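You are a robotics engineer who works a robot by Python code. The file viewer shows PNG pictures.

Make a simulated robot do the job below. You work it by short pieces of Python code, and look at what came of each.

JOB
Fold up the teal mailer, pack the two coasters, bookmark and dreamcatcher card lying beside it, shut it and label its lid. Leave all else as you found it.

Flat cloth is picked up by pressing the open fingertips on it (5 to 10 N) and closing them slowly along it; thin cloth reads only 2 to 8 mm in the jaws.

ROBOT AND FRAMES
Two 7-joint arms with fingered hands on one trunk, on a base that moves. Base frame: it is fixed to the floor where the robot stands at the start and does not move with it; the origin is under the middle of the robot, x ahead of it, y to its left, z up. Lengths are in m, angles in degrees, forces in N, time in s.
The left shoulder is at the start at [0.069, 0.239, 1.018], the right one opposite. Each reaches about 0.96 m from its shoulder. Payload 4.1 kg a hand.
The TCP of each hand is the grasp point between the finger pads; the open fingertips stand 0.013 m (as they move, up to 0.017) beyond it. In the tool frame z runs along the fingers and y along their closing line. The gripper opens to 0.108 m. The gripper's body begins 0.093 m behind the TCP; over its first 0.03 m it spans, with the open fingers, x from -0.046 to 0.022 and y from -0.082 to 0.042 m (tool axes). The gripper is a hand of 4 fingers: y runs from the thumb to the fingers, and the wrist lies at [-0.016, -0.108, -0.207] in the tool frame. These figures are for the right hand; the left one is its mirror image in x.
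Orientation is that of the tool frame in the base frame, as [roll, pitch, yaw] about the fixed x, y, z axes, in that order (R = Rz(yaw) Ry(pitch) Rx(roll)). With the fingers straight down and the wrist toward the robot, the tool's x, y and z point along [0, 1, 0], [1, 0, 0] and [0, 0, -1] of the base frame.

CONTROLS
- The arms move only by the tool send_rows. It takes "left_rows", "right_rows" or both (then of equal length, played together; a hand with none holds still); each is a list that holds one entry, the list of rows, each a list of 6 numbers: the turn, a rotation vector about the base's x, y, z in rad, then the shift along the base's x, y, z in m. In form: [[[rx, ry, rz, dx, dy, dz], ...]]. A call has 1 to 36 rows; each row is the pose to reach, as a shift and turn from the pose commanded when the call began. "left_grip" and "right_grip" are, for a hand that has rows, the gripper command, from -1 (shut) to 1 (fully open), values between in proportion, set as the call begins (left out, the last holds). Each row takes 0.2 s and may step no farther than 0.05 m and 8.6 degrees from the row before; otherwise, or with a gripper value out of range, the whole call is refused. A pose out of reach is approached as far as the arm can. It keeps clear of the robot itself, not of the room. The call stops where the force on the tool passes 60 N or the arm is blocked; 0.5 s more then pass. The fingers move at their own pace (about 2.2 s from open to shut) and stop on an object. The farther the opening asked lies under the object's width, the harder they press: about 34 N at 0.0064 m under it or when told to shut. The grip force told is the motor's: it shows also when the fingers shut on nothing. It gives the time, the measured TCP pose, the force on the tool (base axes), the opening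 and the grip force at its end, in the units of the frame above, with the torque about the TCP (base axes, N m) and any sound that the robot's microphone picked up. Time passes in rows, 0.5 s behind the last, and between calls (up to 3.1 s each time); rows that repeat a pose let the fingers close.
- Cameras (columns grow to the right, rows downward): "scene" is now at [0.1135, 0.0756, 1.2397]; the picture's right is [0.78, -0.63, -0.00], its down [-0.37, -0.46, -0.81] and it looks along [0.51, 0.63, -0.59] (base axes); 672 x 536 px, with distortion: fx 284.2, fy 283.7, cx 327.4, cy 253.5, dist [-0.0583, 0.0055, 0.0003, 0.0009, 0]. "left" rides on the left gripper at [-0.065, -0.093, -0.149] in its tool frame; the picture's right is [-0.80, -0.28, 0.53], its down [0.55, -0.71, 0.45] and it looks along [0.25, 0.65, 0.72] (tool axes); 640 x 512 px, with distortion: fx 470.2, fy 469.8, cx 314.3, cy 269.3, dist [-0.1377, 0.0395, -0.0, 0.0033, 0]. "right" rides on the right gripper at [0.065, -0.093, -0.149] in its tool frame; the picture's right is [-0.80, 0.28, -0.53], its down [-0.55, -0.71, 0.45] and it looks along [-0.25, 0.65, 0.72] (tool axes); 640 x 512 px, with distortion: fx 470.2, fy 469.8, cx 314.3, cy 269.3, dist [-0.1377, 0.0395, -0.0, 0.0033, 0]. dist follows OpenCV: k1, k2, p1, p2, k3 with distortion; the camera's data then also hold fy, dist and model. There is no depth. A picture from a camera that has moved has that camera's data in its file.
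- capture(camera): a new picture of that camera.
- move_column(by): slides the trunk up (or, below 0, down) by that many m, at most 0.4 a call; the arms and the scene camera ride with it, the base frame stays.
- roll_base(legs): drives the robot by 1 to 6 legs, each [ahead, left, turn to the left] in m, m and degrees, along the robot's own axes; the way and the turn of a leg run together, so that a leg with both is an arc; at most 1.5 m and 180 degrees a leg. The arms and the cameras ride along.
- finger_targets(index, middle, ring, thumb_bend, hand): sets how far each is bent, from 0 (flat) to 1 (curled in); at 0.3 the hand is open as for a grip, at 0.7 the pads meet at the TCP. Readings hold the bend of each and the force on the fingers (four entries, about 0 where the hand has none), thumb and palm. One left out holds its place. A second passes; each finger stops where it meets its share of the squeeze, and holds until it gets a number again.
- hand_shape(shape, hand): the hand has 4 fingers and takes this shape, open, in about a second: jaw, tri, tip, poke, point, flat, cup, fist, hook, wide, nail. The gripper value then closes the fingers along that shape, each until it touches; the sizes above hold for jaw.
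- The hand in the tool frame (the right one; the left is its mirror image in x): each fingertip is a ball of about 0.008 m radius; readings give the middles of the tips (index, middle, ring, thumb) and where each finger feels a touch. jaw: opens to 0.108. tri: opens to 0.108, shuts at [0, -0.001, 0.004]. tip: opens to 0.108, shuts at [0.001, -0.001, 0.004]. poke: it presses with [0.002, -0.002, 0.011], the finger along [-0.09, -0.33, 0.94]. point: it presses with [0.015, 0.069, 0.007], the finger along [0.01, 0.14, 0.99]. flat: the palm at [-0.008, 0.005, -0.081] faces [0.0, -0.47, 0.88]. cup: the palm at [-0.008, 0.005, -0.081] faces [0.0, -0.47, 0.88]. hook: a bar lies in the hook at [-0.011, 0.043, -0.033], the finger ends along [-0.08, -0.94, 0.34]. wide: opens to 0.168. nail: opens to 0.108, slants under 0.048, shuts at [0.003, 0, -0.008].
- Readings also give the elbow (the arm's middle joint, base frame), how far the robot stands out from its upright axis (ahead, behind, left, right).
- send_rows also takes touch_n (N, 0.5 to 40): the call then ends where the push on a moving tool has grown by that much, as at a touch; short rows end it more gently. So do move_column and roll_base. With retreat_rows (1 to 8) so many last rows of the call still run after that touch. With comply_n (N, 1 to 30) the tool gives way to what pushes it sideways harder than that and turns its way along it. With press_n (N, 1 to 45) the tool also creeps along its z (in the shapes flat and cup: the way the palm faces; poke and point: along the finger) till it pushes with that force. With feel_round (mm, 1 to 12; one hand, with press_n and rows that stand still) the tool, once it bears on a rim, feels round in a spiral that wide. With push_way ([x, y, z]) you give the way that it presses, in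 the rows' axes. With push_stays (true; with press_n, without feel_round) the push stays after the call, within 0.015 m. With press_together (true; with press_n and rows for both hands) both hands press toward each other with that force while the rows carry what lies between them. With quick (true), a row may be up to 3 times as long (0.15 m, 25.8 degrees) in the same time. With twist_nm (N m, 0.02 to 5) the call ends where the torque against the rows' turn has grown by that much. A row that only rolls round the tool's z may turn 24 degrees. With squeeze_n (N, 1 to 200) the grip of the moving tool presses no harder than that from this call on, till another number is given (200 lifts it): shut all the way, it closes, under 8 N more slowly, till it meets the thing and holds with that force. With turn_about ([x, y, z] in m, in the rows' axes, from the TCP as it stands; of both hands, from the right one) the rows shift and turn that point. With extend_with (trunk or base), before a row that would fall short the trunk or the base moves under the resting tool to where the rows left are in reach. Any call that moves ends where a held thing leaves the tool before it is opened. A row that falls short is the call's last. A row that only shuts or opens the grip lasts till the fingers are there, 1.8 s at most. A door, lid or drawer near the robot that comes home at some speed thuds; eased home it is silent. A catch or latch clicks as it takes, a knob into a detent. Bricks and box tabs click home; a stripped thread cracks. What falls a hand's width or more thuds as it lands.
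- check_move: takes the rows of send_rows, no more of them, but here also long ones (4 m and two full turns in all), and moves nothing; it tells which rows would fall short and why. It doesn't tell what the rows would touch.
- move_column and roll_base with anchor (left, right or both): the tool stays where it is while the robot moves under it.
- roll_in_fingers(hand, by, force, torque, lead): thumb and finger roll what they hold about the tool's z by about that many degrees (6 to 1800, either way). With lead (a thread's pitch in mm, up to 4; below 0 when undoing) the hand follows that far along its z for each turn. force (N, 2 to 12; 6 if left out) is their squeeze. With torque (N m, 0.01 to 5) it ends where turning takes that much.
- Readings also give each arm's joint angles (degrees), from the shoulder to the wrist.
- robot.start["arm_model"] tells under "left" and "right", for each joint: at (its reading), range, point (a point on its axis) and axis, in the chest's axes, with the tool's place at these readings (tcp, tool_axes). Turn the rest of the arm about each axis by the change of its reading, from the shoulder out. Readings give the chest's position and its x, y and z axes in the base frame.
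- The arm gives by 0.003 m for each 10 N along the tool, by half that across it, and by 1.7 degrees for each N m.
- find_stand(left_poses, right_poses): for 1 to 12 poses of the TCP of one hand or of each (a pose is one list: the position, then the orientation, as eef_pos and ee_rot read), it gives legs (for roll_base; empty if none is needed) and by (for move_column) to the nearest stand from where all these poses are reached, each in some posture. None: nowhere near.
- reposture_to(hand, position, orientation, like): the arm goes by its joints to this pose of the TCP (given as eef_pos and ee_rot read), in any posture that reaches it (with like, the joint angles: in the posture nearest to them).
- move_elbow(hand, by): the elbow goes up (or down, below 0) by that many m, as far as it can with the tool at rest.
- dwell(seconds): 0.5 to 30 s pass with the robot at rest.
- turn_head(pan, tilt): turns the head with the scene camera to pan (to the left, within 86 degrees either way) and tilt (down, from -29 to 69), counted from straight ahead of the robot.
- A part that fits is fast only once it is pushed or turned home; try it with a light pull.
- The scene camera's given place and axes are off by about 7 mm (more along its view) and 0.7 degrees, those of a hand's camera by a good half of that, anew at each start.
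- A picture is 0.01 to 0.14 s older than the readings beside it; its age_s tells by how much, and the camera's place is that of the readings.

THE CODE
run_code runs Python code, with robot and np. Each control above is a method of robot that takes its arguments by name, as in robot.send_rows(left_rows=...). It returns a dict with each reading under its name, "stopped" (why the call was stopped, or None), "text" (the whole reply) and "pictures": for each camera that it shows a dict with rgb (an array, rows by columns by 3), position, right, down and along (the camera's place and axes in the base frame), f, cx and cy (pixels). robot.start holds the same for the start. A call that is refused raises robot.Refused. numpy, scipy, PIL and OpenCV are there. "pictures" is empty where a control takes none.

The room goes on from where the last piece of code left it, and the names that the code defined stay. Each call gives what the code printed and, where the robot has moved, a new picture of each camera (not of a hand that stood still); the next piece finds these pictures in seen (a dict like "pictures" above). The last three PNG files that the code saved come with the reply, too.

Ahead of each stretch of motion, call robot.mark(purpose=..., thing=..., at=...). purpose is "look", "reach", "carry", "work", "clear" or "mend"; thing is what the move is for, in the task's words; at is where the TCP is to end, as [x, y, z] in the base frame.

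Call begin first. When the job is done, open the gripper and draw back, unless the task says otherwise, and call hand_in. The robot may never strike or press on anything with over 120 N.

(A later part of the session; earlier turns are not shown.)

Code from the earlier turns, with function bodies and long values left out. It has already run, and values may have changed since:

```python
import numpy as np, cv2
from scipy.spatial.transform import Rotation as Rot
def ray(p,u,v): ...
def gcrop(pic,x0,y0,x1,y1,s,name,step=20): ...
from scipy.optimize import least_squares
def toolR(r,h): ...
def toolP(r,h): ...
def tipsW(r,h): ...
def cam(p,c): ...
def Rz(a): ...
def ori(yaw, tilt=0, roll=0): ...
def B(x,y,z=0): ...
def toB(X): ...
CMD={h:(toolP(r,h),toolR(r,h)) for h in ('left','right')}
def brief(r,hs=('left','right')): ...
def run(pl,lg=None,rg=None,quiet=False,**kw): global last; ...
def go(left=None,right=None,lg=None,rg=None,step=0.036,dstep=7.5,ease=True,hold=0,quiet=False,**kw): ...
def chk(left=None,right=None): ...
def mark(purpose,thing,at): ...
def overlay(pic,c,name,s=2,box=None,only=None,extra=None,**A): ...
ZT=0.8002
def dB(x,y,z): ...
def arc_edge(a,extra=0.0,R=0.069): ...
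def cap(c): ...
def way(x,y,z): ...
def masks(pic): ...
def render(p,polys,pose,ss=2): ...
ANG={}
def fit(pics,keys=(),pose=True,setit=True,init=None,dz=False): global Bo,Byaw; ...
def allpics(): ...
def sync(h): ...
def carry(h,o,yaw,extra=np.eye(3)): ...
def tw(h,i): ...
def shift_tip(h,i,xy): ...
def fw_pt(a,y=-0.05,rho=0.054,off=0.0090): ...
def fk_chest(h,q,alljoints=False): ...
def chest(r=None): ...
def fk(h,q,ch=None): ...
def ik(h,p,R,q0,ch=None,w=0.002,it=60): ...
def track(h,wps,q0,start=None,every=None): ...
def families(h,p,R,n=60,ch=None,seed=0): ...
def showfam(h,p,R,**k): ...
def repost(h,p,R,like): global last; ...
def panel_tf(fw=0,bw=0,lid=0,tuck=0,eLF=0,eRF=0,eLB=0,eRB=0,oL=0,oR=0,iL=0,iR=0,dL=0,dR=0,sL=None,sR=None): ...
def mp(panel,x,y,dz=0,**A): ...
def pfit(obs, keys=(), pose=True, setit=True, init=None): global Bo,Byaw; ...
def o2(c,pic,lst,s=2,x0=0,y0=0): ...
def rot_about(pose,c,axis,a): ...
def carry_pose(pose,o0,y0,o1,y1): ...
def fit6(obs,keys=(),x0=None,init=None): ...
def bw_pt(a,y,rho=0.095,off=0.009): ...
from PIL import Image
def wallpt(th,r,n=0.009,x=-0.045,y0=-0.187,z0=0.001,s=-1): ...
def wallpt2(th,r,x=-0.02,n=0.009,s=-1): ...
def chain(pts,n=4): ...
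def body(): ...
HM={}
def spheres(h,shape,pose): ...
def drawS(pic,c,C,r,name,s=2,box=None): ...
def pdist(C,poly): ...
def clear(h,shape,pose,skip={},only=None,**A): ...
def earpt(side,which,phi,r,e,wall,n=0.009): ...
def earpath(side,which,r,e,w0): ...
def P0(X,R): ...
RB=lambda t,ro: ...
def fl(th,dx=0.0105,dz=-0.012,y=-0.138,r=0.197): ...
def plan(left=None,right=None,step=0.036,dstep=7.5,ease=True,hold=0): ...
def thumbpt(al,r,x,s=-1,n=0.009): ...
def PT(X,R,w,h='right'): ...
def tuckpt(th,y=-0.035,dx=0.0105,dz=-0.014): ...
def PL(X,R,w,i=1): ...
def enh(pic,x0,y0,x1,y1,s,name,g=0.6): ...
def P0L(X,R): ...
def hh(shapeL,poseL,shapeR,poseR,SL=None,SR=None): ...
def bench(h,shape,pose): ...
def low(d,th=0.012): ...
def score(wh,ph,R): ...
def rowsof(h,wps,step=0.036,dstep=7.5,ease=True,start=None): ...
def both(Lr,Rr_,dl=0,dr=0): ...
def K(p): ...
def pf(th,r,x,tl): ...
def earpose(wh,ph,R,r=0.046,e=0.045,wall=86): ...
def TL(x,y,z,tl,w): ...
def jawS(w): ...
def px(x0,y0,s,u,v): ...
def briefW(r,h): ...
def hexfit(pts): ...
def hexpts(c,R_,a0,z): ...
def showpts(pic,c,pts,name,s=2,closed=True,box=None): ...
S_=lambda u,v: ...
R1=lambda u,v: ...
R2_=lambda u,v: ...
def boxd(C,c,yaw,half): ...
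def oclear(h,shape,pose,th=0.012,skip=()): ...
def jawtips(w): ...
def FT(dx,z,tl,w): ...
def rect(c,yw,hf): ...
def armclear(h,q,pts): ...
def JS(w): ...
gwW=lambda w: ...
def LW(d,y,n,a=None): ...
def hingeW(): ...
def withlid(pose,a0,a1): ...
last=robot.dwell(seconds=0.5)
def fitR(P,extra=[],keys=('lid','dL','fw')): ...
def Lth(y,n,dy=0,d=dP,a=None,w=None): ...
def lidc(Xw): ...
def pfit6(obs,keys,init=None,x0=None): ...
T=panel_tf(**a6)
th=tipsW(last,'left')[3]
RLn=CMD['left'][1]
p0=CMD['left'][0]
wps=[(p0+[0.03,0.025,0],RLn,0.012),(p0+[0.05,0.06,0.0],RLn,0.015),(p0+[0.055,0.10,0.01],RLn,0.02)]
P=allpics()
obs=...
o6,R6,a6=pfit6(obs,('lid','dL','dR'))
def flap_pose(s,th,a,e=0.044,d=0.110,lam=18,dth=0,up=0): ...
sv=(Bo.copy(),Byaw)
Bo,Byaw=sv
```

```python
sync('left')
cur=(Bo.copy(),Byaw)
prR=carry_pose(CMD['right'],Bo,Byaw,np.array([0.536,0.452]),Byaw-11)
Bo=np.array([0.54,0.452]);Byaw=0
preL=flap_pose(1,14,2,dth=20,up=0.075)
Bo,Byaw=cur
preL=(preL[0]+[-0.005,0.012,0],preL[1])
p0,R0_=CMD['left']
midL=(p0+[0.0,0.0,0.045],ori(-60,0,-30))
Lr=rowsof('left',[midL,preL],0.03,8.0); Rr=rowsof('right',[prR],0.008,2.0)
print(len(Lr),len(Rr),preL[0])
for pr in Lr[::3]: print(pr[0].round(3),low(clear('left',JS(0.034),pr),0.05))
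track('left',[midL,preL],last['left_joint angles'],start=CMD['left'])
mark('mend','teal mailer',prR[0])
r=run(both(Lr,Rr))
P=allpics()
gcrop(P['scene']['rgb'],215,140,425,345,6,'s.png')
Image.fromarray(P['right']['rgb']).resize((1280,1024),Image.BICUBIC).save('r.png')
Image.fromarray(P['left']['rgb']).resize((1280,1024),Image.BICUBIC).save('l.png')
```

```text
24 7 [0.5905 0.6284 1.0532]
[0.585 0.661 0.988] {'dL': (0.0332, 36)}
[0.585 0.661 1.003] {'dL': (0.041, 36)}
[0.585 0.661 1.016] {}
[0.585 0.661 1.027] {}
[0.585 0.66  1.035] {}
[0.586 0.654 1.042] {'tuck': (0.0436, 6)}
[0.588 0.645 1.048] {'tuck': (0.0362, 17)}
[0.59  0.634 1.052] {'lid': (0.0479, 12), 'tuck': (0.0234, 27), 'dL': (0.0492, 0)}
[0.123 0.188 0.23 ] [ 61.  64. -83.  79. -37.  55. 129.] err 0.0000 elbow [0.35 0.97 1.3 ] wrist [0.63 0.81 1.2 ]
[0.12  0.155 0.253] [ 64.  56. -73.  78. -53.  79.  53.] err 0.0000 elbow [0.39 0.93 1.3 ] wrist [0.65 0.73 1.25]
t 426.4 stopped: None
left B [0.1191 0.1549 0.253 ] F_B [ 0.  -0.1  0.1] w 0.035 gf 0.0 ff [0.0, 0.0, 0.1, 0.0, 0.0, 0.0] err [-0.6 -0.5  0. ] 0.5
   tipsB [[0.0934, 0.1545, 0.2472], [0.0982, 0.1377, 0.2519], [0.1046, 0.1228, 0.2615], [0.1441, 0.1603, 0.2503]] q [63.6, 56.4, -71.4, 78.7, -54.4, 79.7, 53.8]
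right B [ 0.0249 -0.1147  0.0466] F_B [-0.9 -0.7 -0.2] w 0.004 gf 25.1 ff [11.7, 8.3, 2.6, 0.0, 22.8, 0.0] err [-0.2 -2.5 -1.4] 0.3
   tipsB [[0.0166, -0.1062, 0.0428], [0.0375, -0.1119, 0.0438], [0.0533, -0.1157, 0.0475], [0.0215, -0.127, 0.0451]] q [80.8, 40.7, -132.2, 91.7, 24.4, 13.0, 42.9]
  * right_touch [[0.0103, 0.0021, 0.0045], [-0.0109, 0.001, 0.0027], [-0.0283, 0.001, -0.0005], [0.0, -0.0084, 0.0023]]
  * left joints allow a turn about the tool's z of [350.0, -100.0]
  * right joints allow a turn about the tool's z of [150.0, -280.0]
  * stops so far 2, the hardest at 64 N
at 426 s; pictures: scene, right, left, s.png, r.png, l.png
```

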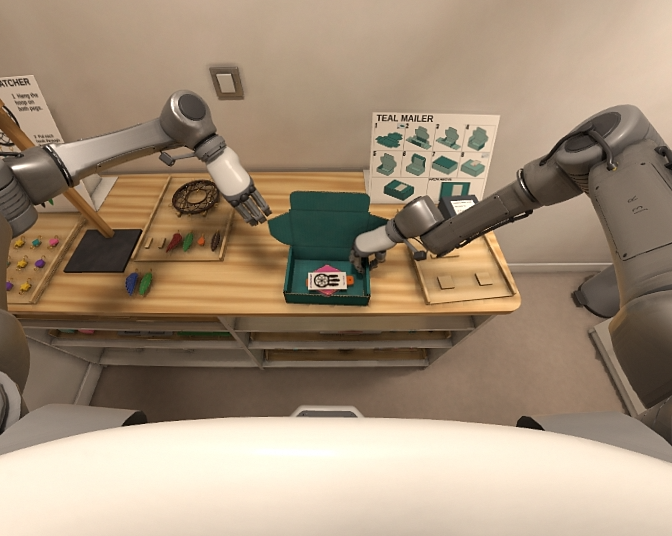

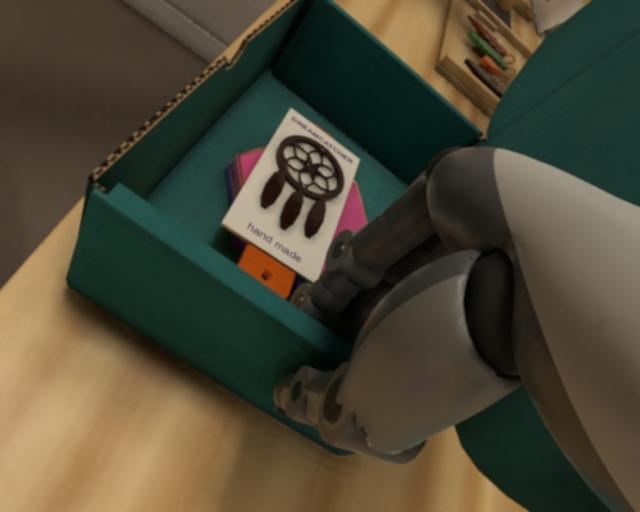

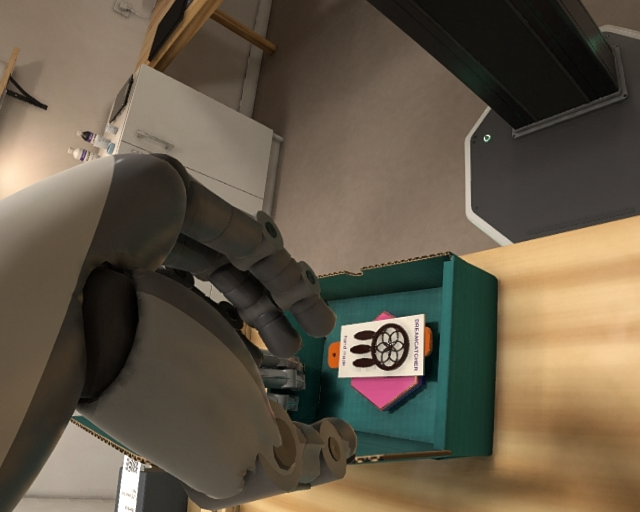

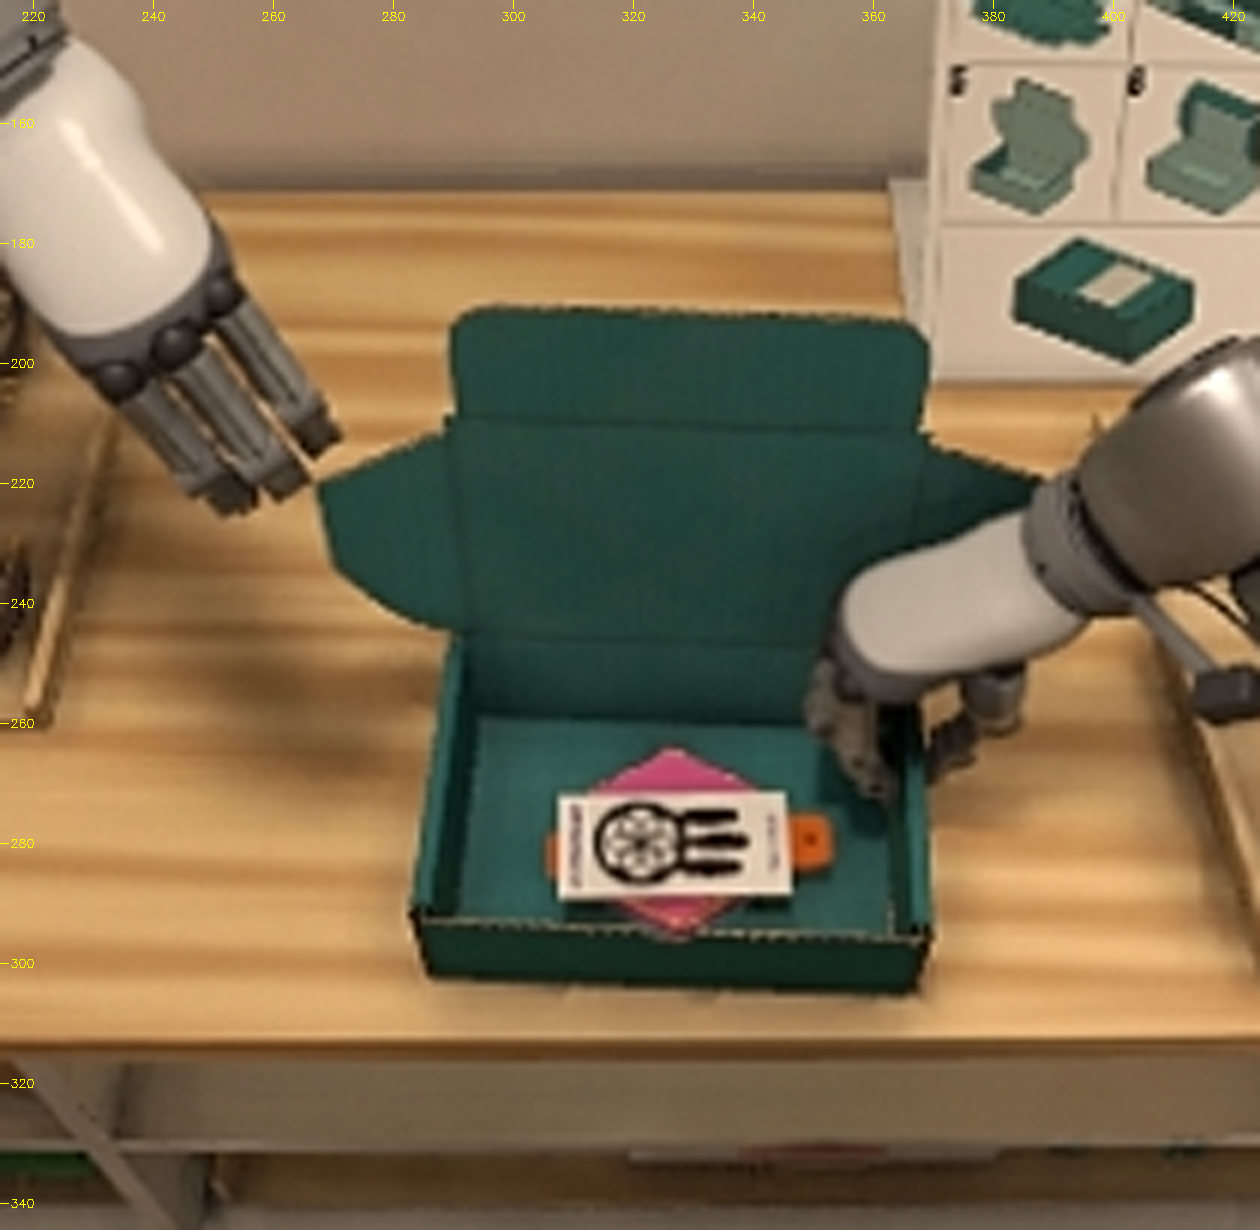

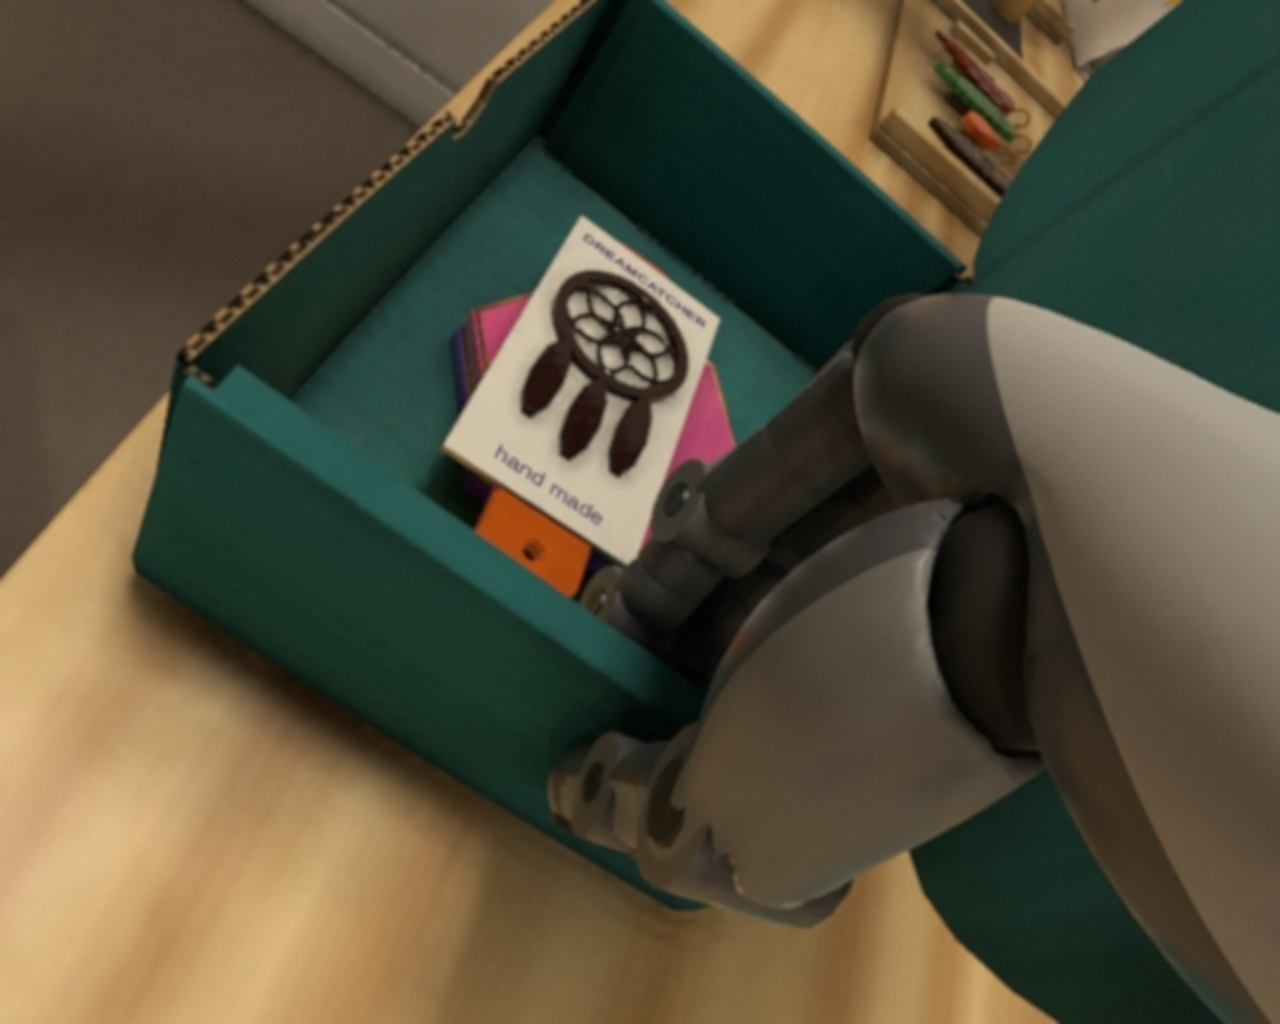

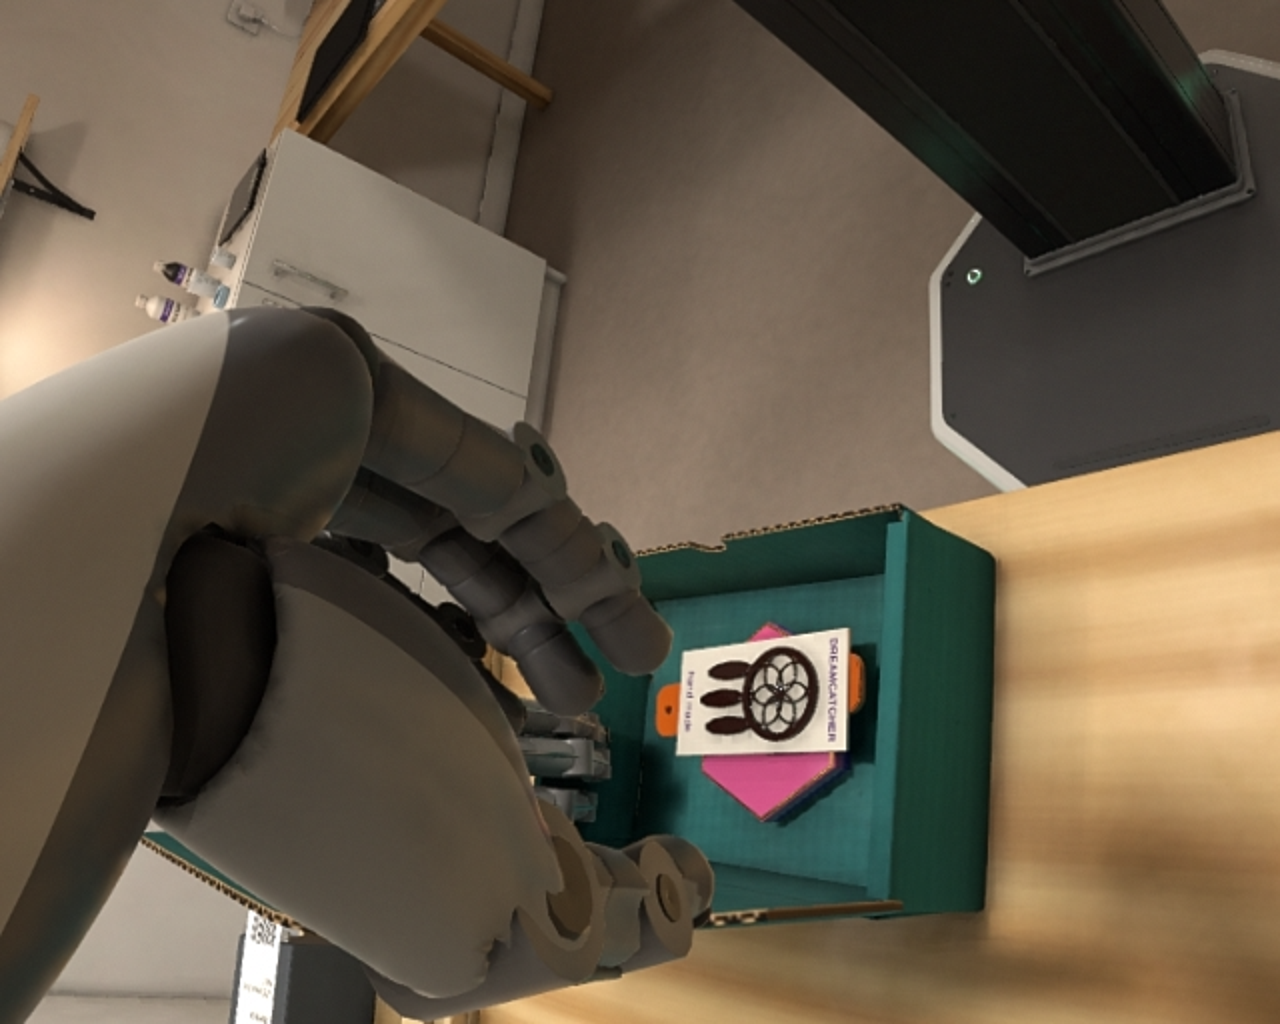

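```python
obs=o2('scene',P['scene'],[('lid',(0.29,0.1025),(445,417)),('lid',(0.29,-0.1025),(931,435)),('dL',(0.263,0.1625),(316,484)),('dL',(0.208,0.1625),(334,567)),('base',(-0.0755,0.114,-0.001),(428,977)),('base',(-0.0755,-0.114,-0.001),(918,995)),('fw',(-0.1435,-0.111),(932,940)),('fw',(-0.1435,0.111),(412,918)),('base',(0.0735,0.1045,0.001),(478,716))],6,215,140)
obs+=o2('right',P['right'],[('base',(-0.076,-0.114,-0.001),(134,565)),('fw',(-0.1435,-0.111),(185,355)),('base',(-0.0735,0.1045,0.001),(541,135)),('base',(0.076,-0.114,-0.001),(675,910))])
obs+=o2('left',P['left'],[('base',(-0.076,0.114,-0.001),(996,560)),('base',(0.076,0.114,-0.001),(985,910)),('fw',(-0.1435,0.111),(900,508)),('dL',(0.263,0.1625),(768,915))])
Bo=np.array([0.545,0.454]);Byaw=-1.
pfit(obs,keys=('lid','dL'))
overlay(P['left'],'left','l.png',2,None,**ANG)
p0,R0_=CMD['right']
aL=ANG['lid']
preR=flap_pose(-1,0,aL,dth=15,up=0.05)
wps=[(p0+[-0.003,0,0.055],R0_),(B(0.022,-0.135,0.17),ori(Byaw+105,0,-8)),(B(0.045,-0.165,0.232),flap_pose(-1,45,aL)[1]),preR]
rows=rowsof('right',wps,0.03,7.5); print(len(rows))
for pr in rows: print(toB(pr[0]).round(3),low(clear('right',JS(0.034),pr),0.015))
track('right',wps,last['right_joint angles'],start=CMD['right'])
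```

```text
pfit [ 0.5474  0.4524 -2.1399] {'lid': (1.9, 0.6), 'dL': (11.1, 1.4)} res [-0.4  0.1 -0.4 -1.2  0.3 -1.1  0.6 -1.9 -0.   0.3 -2.5 -0.4 -0.7 -0.5 -0.4  0.9  0.7  0.3  1.   0.   0.5 -1.4 -0.3 -0.7 -1.8 -1.2 -1.3  1.7 -0.6 -0.6  1.4
  0.1 -0.3 -3.3 -1.1 -1.3  1.3 -2.4 -0.2  1.1  2.8 -2.   0.2 -0.8  0.5  0.5  2.8 -2.1 -3.   1.1 -1.3]
14
[ 0.024 -0.106  0.063] {'lid': (0.0045, 62), 'eBR': (0.0102, 36), 'dR': (0.0022, 64), 'oR': (0.0082, 36), 'iR': (0.0147, 36)}
[ 0.023 -0.106  0.091] {'lid': (0.0064, 62), 'tuck': (0.009, 62), 'dR': (0.0061, 62), 'oR': (0.0145, 36)}
[ 0.022 -0.109  0.12 ] {'lid': (0.0136, 60), 'tuck': (0.0122, 61)}
[ 0.022 -0.122  0.148] {}
[ 0.022 -0.135  0.171] {}
[ 0.024 -0.145  0.19 ] {}
[ 0.03  -0.154  0.209] {}
[ 0.036 -0.161  0.224] {}
[ 0.043 -0.165  0.231] {}
[ 0.049 -0.165  0.232] {}
[ 0.056 -0.164  0.232] {}
[ 0.063 -0.164  0.231] {}
[ 0.071 -0.162  0.23 ] {}
[ 0.075 -0.161  0.229] {}
[ 0.022 -0.106  0.103] [  88.   44. -134.   98.   24.   13.   46.] err 0.0000 elbow [0.45 0.06 1.37] wrist [0.58 0.24 1.11]
[ 0.022 -0.135  0.17 ] [  96.   51. -138.  104.   16.   18.   39.] err 0.0000 elbow [0.43 0.03 1.43] wrist [0.58 0.21 1.18]
[ 0.045 -0.165  0.232] [ 102.   52. -141.   94.    4.   44.   24.] err 0.0000 elbow [0.42 0.03 1.47] wrist [0.63 0.17 1.23]
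[ 0.075 -0.161  0.229] [  99.   40. -142.   71.   -4.   72.    8.] err 0.0000 elbow [0.46 0.1  1.43] wrist [0.71 0.21 1.23]
at 426 s; pictures: l.png
```

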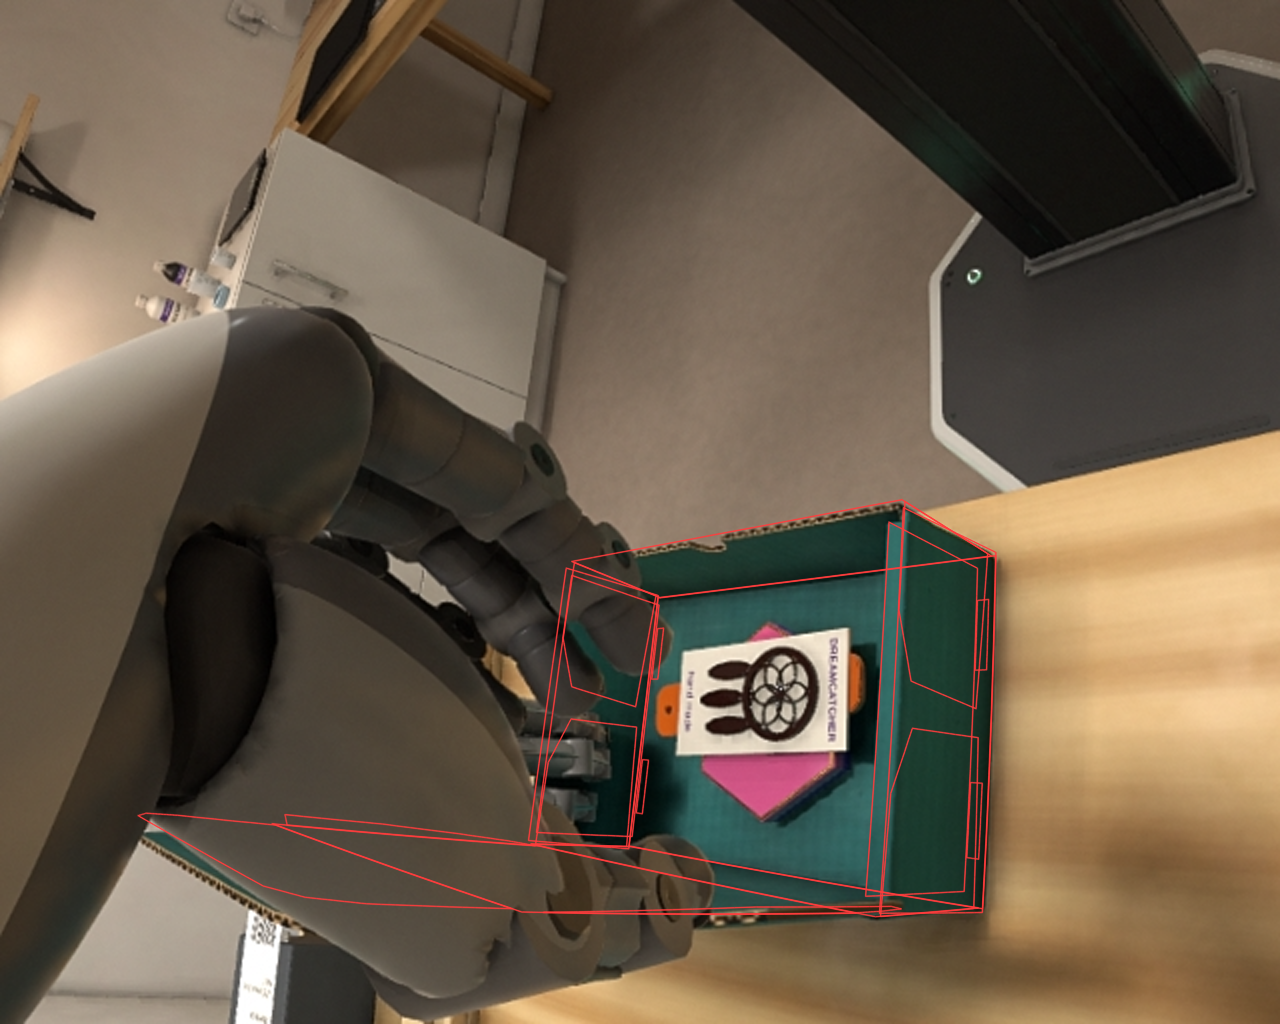

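```python
mark('reach','teal mailer (right dust flap)',flap_pose(-1,0,aL)[0])
r=run({'right':[CMD['right']]*3+rows},rg=gwW(0.036))
P=allpics()
overlay(P['scene'],'scene','s.png',6,(215,140,425,345),**ANG)
overlay(P['right'],'right','r.png',2,None,**ANG)
overlay(P['left'],'left','l.png',2,None,**ANG)
```

```text
t 431.6 stopped: None
right B [ 0.0747 -0.1651  0.2299] F_B [ 0.3 -0.1 -0.1] w 0.0382 gf 0.0 ff [0.0, 0.0, 0.1, 0.0, 0.0, 0.0] err [-0.6 -3.6  0.9] 0.2
   tipsB [[0.0482, -0.1661, 0.2236], [0.0535, -0.1481, 0.2294], [0.0564, -0.1321, 0.2387], [0.1011, -0.1692, 0.2273]] q [90.8, 45.7, -123.4, 68.8, -20.1, 74.4, 18.4]
  * right joints allow a turn about the tool's z of [260.0, -340.0]
  * stops so far 2, the hardest at 64 N
at 432 s; pictures: scene, right, s.png, r.png, l.png
```

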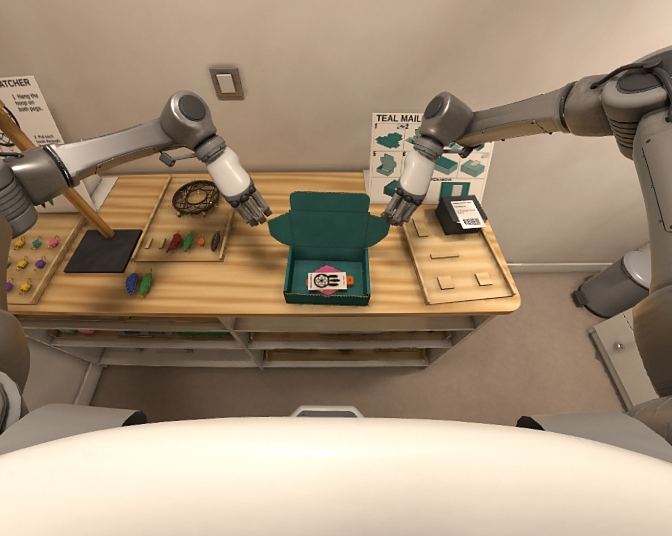

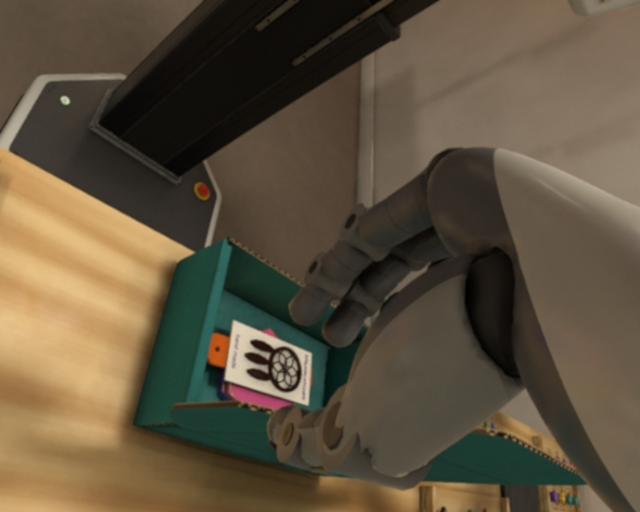

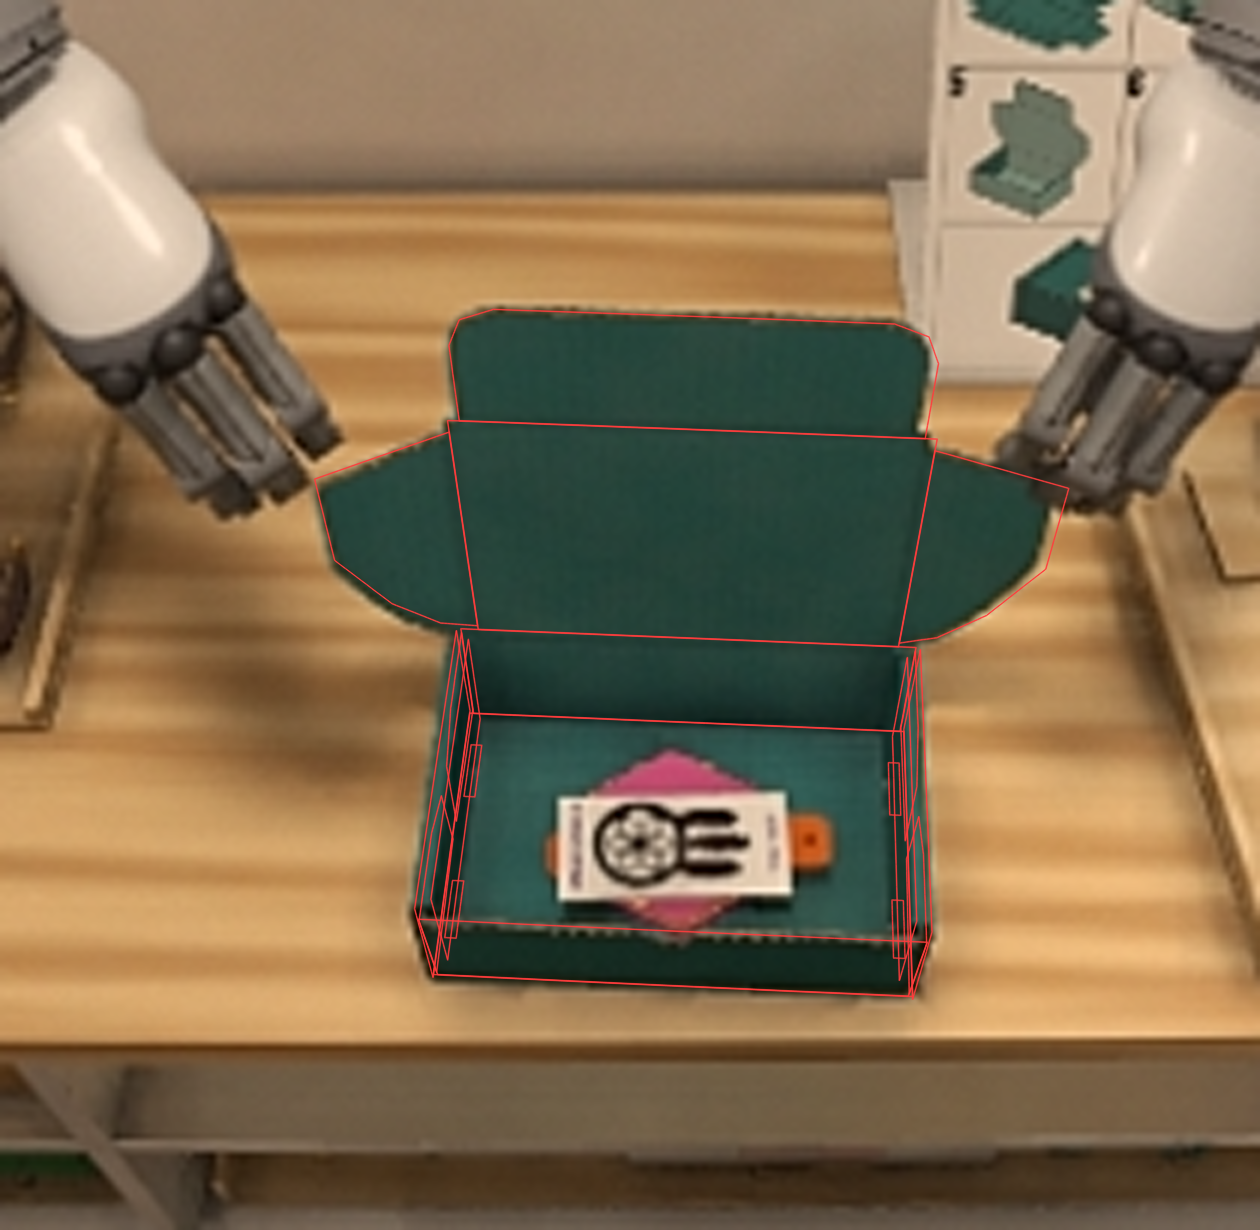

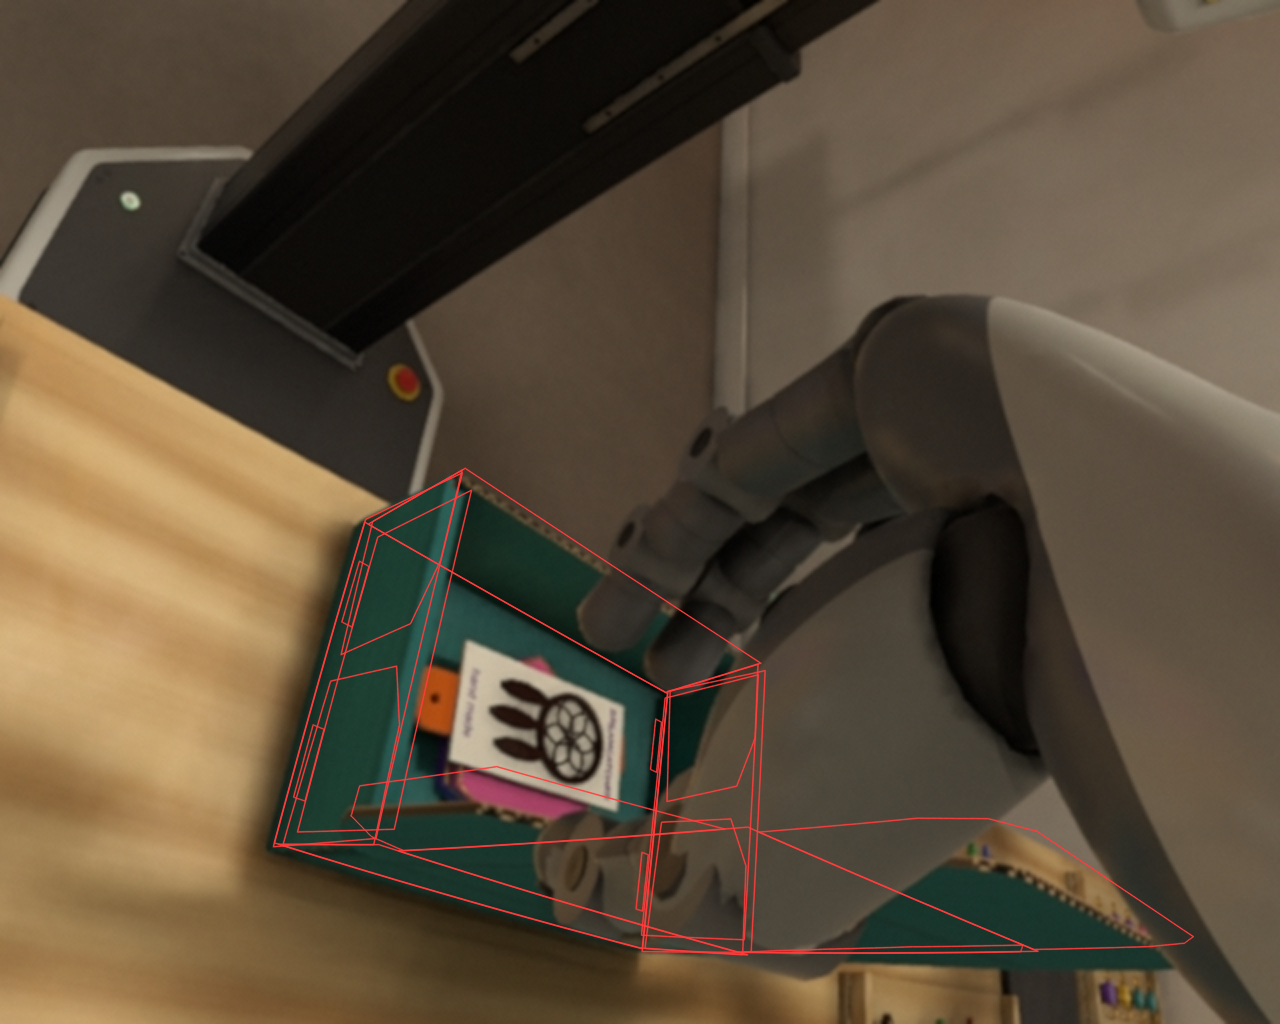

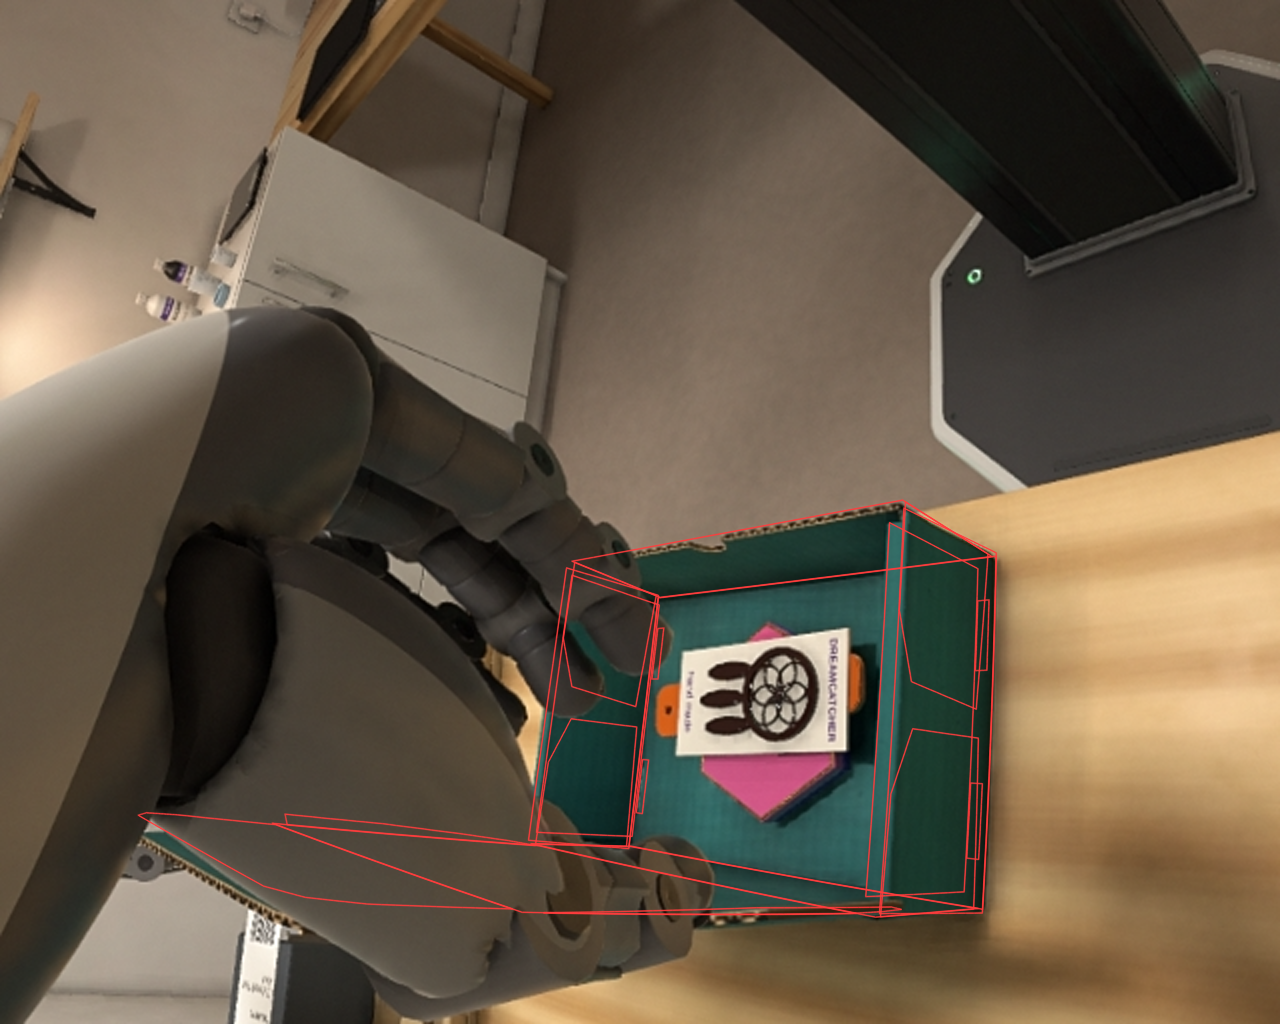

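```python
obs=o2('scene',P['scene'],[('lid',(0.29,0.1025),(445,419)),('lid',(0.29,-0.1025),(930,437)),('dL',(0.263,0.1625),(315,485)),('dL',(0.208,0.1625),(333,569)),('base',(-0.0755,0.114,-0.001),(428,979)),('base',(-0.0755,-0.114,-0.001),(917,997)),('fw',(-0.1435,-0.111),(932,942)),('fw',(-0.1435,0.111),(412,920))],6,215,140)
obs+=o2('right',P['right'],[('base',(-0.076,-0.114,-0.001),(358,524)),('base',(0.076,-0.114,-0.001),(269,848)),('fw',(-0.1435,-0.111),(458,478)),('dR',(0.263,-0.1625),(478,807)),('dR',(0.208,-0.1625),(348,813)),('tuck',((0.353,-0.07),(0.353,0.07)),(1100,920))])
obs+=o2('left',P['left'],[('base',(-0.076,0.114,-0.001),(996,560)),('base',(0.076,0.114,-0.001),(985,910)),('fw',(-0.1435,0.111),(900,508)),('dL',(0.263,0.1625),(768,915)),('dL',(0.208,0.1625),(880,907)),('tuck',((0.353,-0.07),(0.353,0.07)),(220,885))])
pfit(obs,keys=('lid','dL','dR','tuck'))
aL=ANG['lid']
print(len(HM[JS(0.004)]))
for s,h,t0 in ((1,'left',ANG['dL']),(-1,'right',ANG['dR'])):
    for th,a,w,dth in ((t0,aL,0.036,10),(50,aL,0.002,0),(103,aL,0.002,0),(103,30,0.002,0),(103,50,0.002,0),(103,58,0.002,0),(103,58,0.02,0)):
        pr=flap_pose(s,th,a,e=0.043,d=0.107,lam=16,dth=dth)
        C=clear(h,JS(w),pr,lid=a,**{'dL' if s>0 else 'dR':th})
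        print(h,round(th),round(a),toB(pr[0]).round(3),low(C,0.012))
print(hh(JS(0.02),flap_pose(1,103,58,lam=16),JS(0.02),flap_pose(-1,103,58,lam=16)))
```

```text
pfit [ 0.5493  0.4518 -1.7637] {'lid': (1.9, 0.5), 'dL': (11.8, 1.1), 'dR': (-5.5, 1.2), 'tuck': (-6.8, 1.9)} res [-0.4 -0.3 -0.5 -1.3 -0.7 -1.   0.2 -1.6 -0.2 -0.1 -2.5 -0.7 -1.3 -1.2 -0.8  0.2 -0.9  0.2  0.6 -1.4  0.5 -2.  -0.9 -1.1  0.1  0.8  0.4 -0.2 -1.5 -0.7  0.7
  2.7  1.2  2.5  1.2  0.3  1.3 -0.7 -0.7 -2.4  0.3  1.7 -1.1  0.  -1.9  1.1 -0.2  1.7 -1.1 -3.2  0.9 -1.2  2.7  0.4 -0.1  2.6]
71
left 12 2 [0.07  0.145 0.179] {'dL': (0.0114, 24)}
left 50 2 [0.046 0.13  0.179] {'lid': (0.0092, 24), 'dL': (-0.0005, 0)}
left 103 2 [0.037 0.093 0.179] {'lid': (0.0023, 27), 'tuck': (0.0036, 30), 'dL': (-0.0005, 12)}
left 103 30 [-0.009  0.093  0.147] {'lid': (0.0023, 27), 'tuck': (0.0036, 30), 'dL': (-0.0005, 24)}
left 103 50 [-0.03   0.093  0.113] {'lid': (0.0023, 27), 'tuck': (0.0036, 30), 'dL': (-0.0005, 0)}
left 103 58 [-0.034  0.093  0.098] {'lid': (0.0023, 27), 'tuck': (0.0036, 30), 'dL': (-0.0005, 12)}
left 103 58 [-0.034  0.093  0.098] {'lid': (0.0011, 27), 'tuck': (0.0029, 30), 'dL': (0.0085, 0)}
right -5 2 [ 0.083 -0.145  0.178] {'dR': (0.0114, 24)}
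right 50 2 [ 0.046 -0.13   0.179] {'lid': (0.0092, 24), 'dR': (-0.0005, 12)}
right 103 2 [ 0.037 -0.093  0.179] {'lid': (0.0023, 27), 'tuck': (0.0036, 30), 'dR': (-0.0005, 0)}
right 103 30 [-0.009 -0.093  0.147] {'lid': (0.0023, 27), 'tuck': (0.0036, 30), 'dR': (-0.0005, 24)}
right 103 50 [-0.03  -0.093  0.113] {'lid': (0.0023, 27), 'tuck': (0.0036, 30), 'dR': (-0.0005, 24)}
right 103 58 [-0.034 -0.093  0.098] {'lid': (0.0023, 27), 'tuck': (0.0036, 30), 'dR': (-0.0005, 12)}
right 103 58 [-0.034 -0.093  0.098] {'lid': (0.0011, 27), 'tuck': (0.0029, 30), 'dR': (0.0085, 12)}
(0.06, 7, 7)
at 432 s; pictures: none, as the robot has not moved
```

```python
ANG['tuck']=-3; ANG['dR']=-4
FP=dict(e=0.046,d=0.107,lam=21)
for th,a,w in ((103,aL,0.002),(103,56,0.002),(103,56,0.02)):
    pr=flap_pose(1,th,a,**FP); print(low(clear('left',JS(w),pr,lid=a,dL=th),0.015))
offR=np.array([0,0.003,-0.0005]); offL=np.array([0.0005,0.0005,0])
def add(pr,o): return (pr[0]+o,pr[1])
gL=add(flap_pose(1,ANG['dL'],aL,dth=6,**FP),offL); gR=add(flap_pose(-1,ANG['dR'],aL,dth=8,**FP),offR)
wl=[add(flap_pose(1,ANG['dL'],aL,dth=8,up=0.035,**FP),offL),gL]; wr=[add(flap_pose(-1,ANG['dR'],aL,dth=10,up=0.03,**FP),offR),gR]
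for h,s,w0,t0 in (('left',1,wl,ANG['dL']),('right',-1,wr,ANG['dR'])):
    for pr in rowsof(h,w0,0.02): print(h,toB(pr[0]).round(3),low(clear(h,JS(0.036),pr),0.011))
    w=w0+[flap_pose(s,th,a,**FP) for th,a in ((45,aL),(75,aL),(103,aL),(103,20),(103,38),(103,56))]
    track(h,w,last[h+'_joint angles'],start=CMD[h]); chk(**{h:w})
mark('reach','teal mailer (both dust flaps)',gR[0])
r=go(left=wl,right=wr,step=0.02)
P=allpics()
overlay(P['scene'],'scene','s.png',6,(215,140,425,345),**ANG)
print('L',[lidc(t).tolist() for t in tipsW(last,'left')]); print('R',[lidc(t).tolist() for t in tipsW(last,'right')])
```

```text
{'lid': (0.0071, 27), 'tuck': (0.0099, 29), 'dL': (-0.0005, 12)}
{'lid': (0.0071, 27), 'tuck': (0.0099, 29), 'dL': (-0.0005, 0)}
{'lid': (0.0059, 27), 'tuck': (0.0087, 29), 'dL': (0.0085, 0), 'oL': (0.0147, 36), 'iL': (0.0146, 36)}
left [0.043 0.175 0.247] {}
left [0.055 0.169 0.234] {}
left [0.063 0.163 0.219] {}
left [0.067 0.157 0.204] {}
left [0.069 0.151 0.187] {}
left [0.07  0.148 0.179] {}
[0.066 0.16  0.211] [ 65.  45. -74.  60. -56.  90.  33.] err 0.0000 elbow [0.43 0.87 1.27] wrist [0.71 0.7  1.21]
[0.07  0.148 0.179] [ 64.  41. -76.  55. -57.  90.  29.] err 0.0000 elbow [0.43 0.85 1.25] wrist [0.71 0.68 1.18]
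[0.046 0.135 0.179] [ 57.  51. -72.  76. -57.  67.  57.] err 0.0000 elbow [0.39 0.91 1.24] wrist [0.64 0.7  1.18]
[0.034 0.114 0.179] [ 57.  57. -75.  92. -69.  39.  94.] err 0.0000 elbow [0.37 0.94 1.26] wrist [0.56 0.69 1.18]
[0.034 0.092 0.179] [  68.   56.  -85.  103. -113.   29.  165.] err 0.0000 elbow [0.4  0.92 1.31] wrist [0.51 0.64 1.18]
[0.003 0.092 0.16 ] [  39.   54.  -58.  118. -150.   42.  169.] err 0.0000 elbow [0.31 0.95 1.18] wrist [0.42 0.64 1.13]
[-0.021  0.092  0.133] [   7.   40.  -35.  120. -163.   32.  140.] err 0.0000 elbow [0.16 0.92 1.04] wrist [0.35 0.64 1.05]
[-0.035  0.092  0.099] [  -6.   31.  -31.  108. -162.    3.  113.] err 0.0001 elbow [0.07 0.87 1.01] wrist [0.31 0.64 0.95]
every row is in reach
left fingertips at the last pose, as now bent (base frame): [[0.282, 0.679, 0.895], [0.286, 0.683, 0.912], [0.285, 0.686, 0.93], [0.26, 0.725, 0.897]]
right [ 0.076 -0.16   0.221] {}
right [ 0.081 -0.156  0.204] {}
right [ 0.082 -0.149  0.187] {}
right [ 0.082 -0.145  0.178] {}
[ 0.081 -0.156  0.206] [  87.   40. -123.   58.  -21.   82.    8.] err 0.0000 elbow [0.46 0.09 1.36] wrist [0.73 0.22 1.2 ]
[ 0.082 -0.145  0.178] [  85.   36. -124.   54.  -21.   82.    6.] err 0.0000 elbow [0.47 0.1  1.34] wrist [0.73 0.23 1.18]
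[ 0.046 -0.135  0.179] [  84.   53. -120.   87.  -15.   42.   35.] err 0.0000 elbow [0.43 0.01 1.37] wrist [0.62 0.2  1.18]
[ 0.034 -0.114  0.179] [  85.   56. -122.  104.  -11.    9.   53.] err 0.0000 elbow [ 0.41 -0.01  1.38] wrist [0.55 0.22 1.18]
[ 0.034 -0.092  0.179] [  87.   52. -124.  115.   -3.  -23.   69.] err 0.0000 elbow [0.43 0.01 1.39] wrist [0.5  0.27 1.18]
[ 0.003 -0.092  0.16 ] [  74.   52. -121.  121.  -24.  -47.   68.] err 0.0000 elbow [ 0.41 -0.01  1.31] wrist [0.41 0.27 1.13]
[-0.021 -0.092  0.133] [  62.   46. -122.  116.  -44.  -65.   65.] err 0.0000 elbow [0.4  0.   1.23] wrist [0.34 0.27 1.05]
[-0.035 -0.092  0.099] [  53.   39. -124.  103.  -61.  -79.   64.] err 0.0000 elbow [0.38 0.03 1.16] wrist [0.3  0.27 0.95]
every row is in reach
right fingertips at the last pose, as now bent (base frame): [[0.33, 0.553, 0.894], [0.336, 0.551, 0.912], [0.337, 0.549, 0.93], [0.344, 0.502, 0.895]]
t 433.9 stopped: None
left B [0.0695 0.1481 0.179 ] F_B [-0.1  0.1  0.3] w 0.035 gf 0.1 ff [0.0, 0.0, 0.1, 0.1, 0.1, 0.1] err [-0.2  0.1  0.5] 0.2
   tipsB [[0.0438, 0.1478, 0.1729], [0.0483, 0.1312, 0.1786], [0.0543, 0.1168, 0.189], [0.0946, 0.1531, 0.1764]] q [64.2, 41.6, -75.4, 56.8, -57.3, 89.6, 29.9]
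right B [ 0.081  -0.1465  0.1775] F_B [-0.9  0.1 -0.5] w 0.0382 gf 0.0 ff [0.0, 0.0, 0.0, 0.1, 0.0, 0.0] err [-0.7 -1.1 -0.4] 0.7
   tipsB [[0.0553, -0.1522, 0.1707], [0.057, -0.1339, 0.1776], [0.0568, -0.1182, 0.1878], [0.1077, -0.1455, 0.1751]] q [84.9, 37.5, -122.6, 56.4, -22.0, 80.7, 6.2]
  * left joints allow a turn about the tool's z of [350.0, -270.0]
  * right joints allow a turn about the tool's z of [280.0, -340.0]
  * stops so far 2, the hardest at 64 N
L [[0.1012, 0.1478, 0.0347], [0.1069, 0.1312, 0.0303], [0.1174, 0.1168, 0.0244], [0.1051, 0.1531, -0.016]]
R [[0.099, -0.1522, 0.0232], [0.1059, -0.1339, 0.0216], [0.1162, -0.1182, 0.0219], [0.104, -0.1455, -0.0292]]
at 434 s; pictures: scene, right, left, s.png
```

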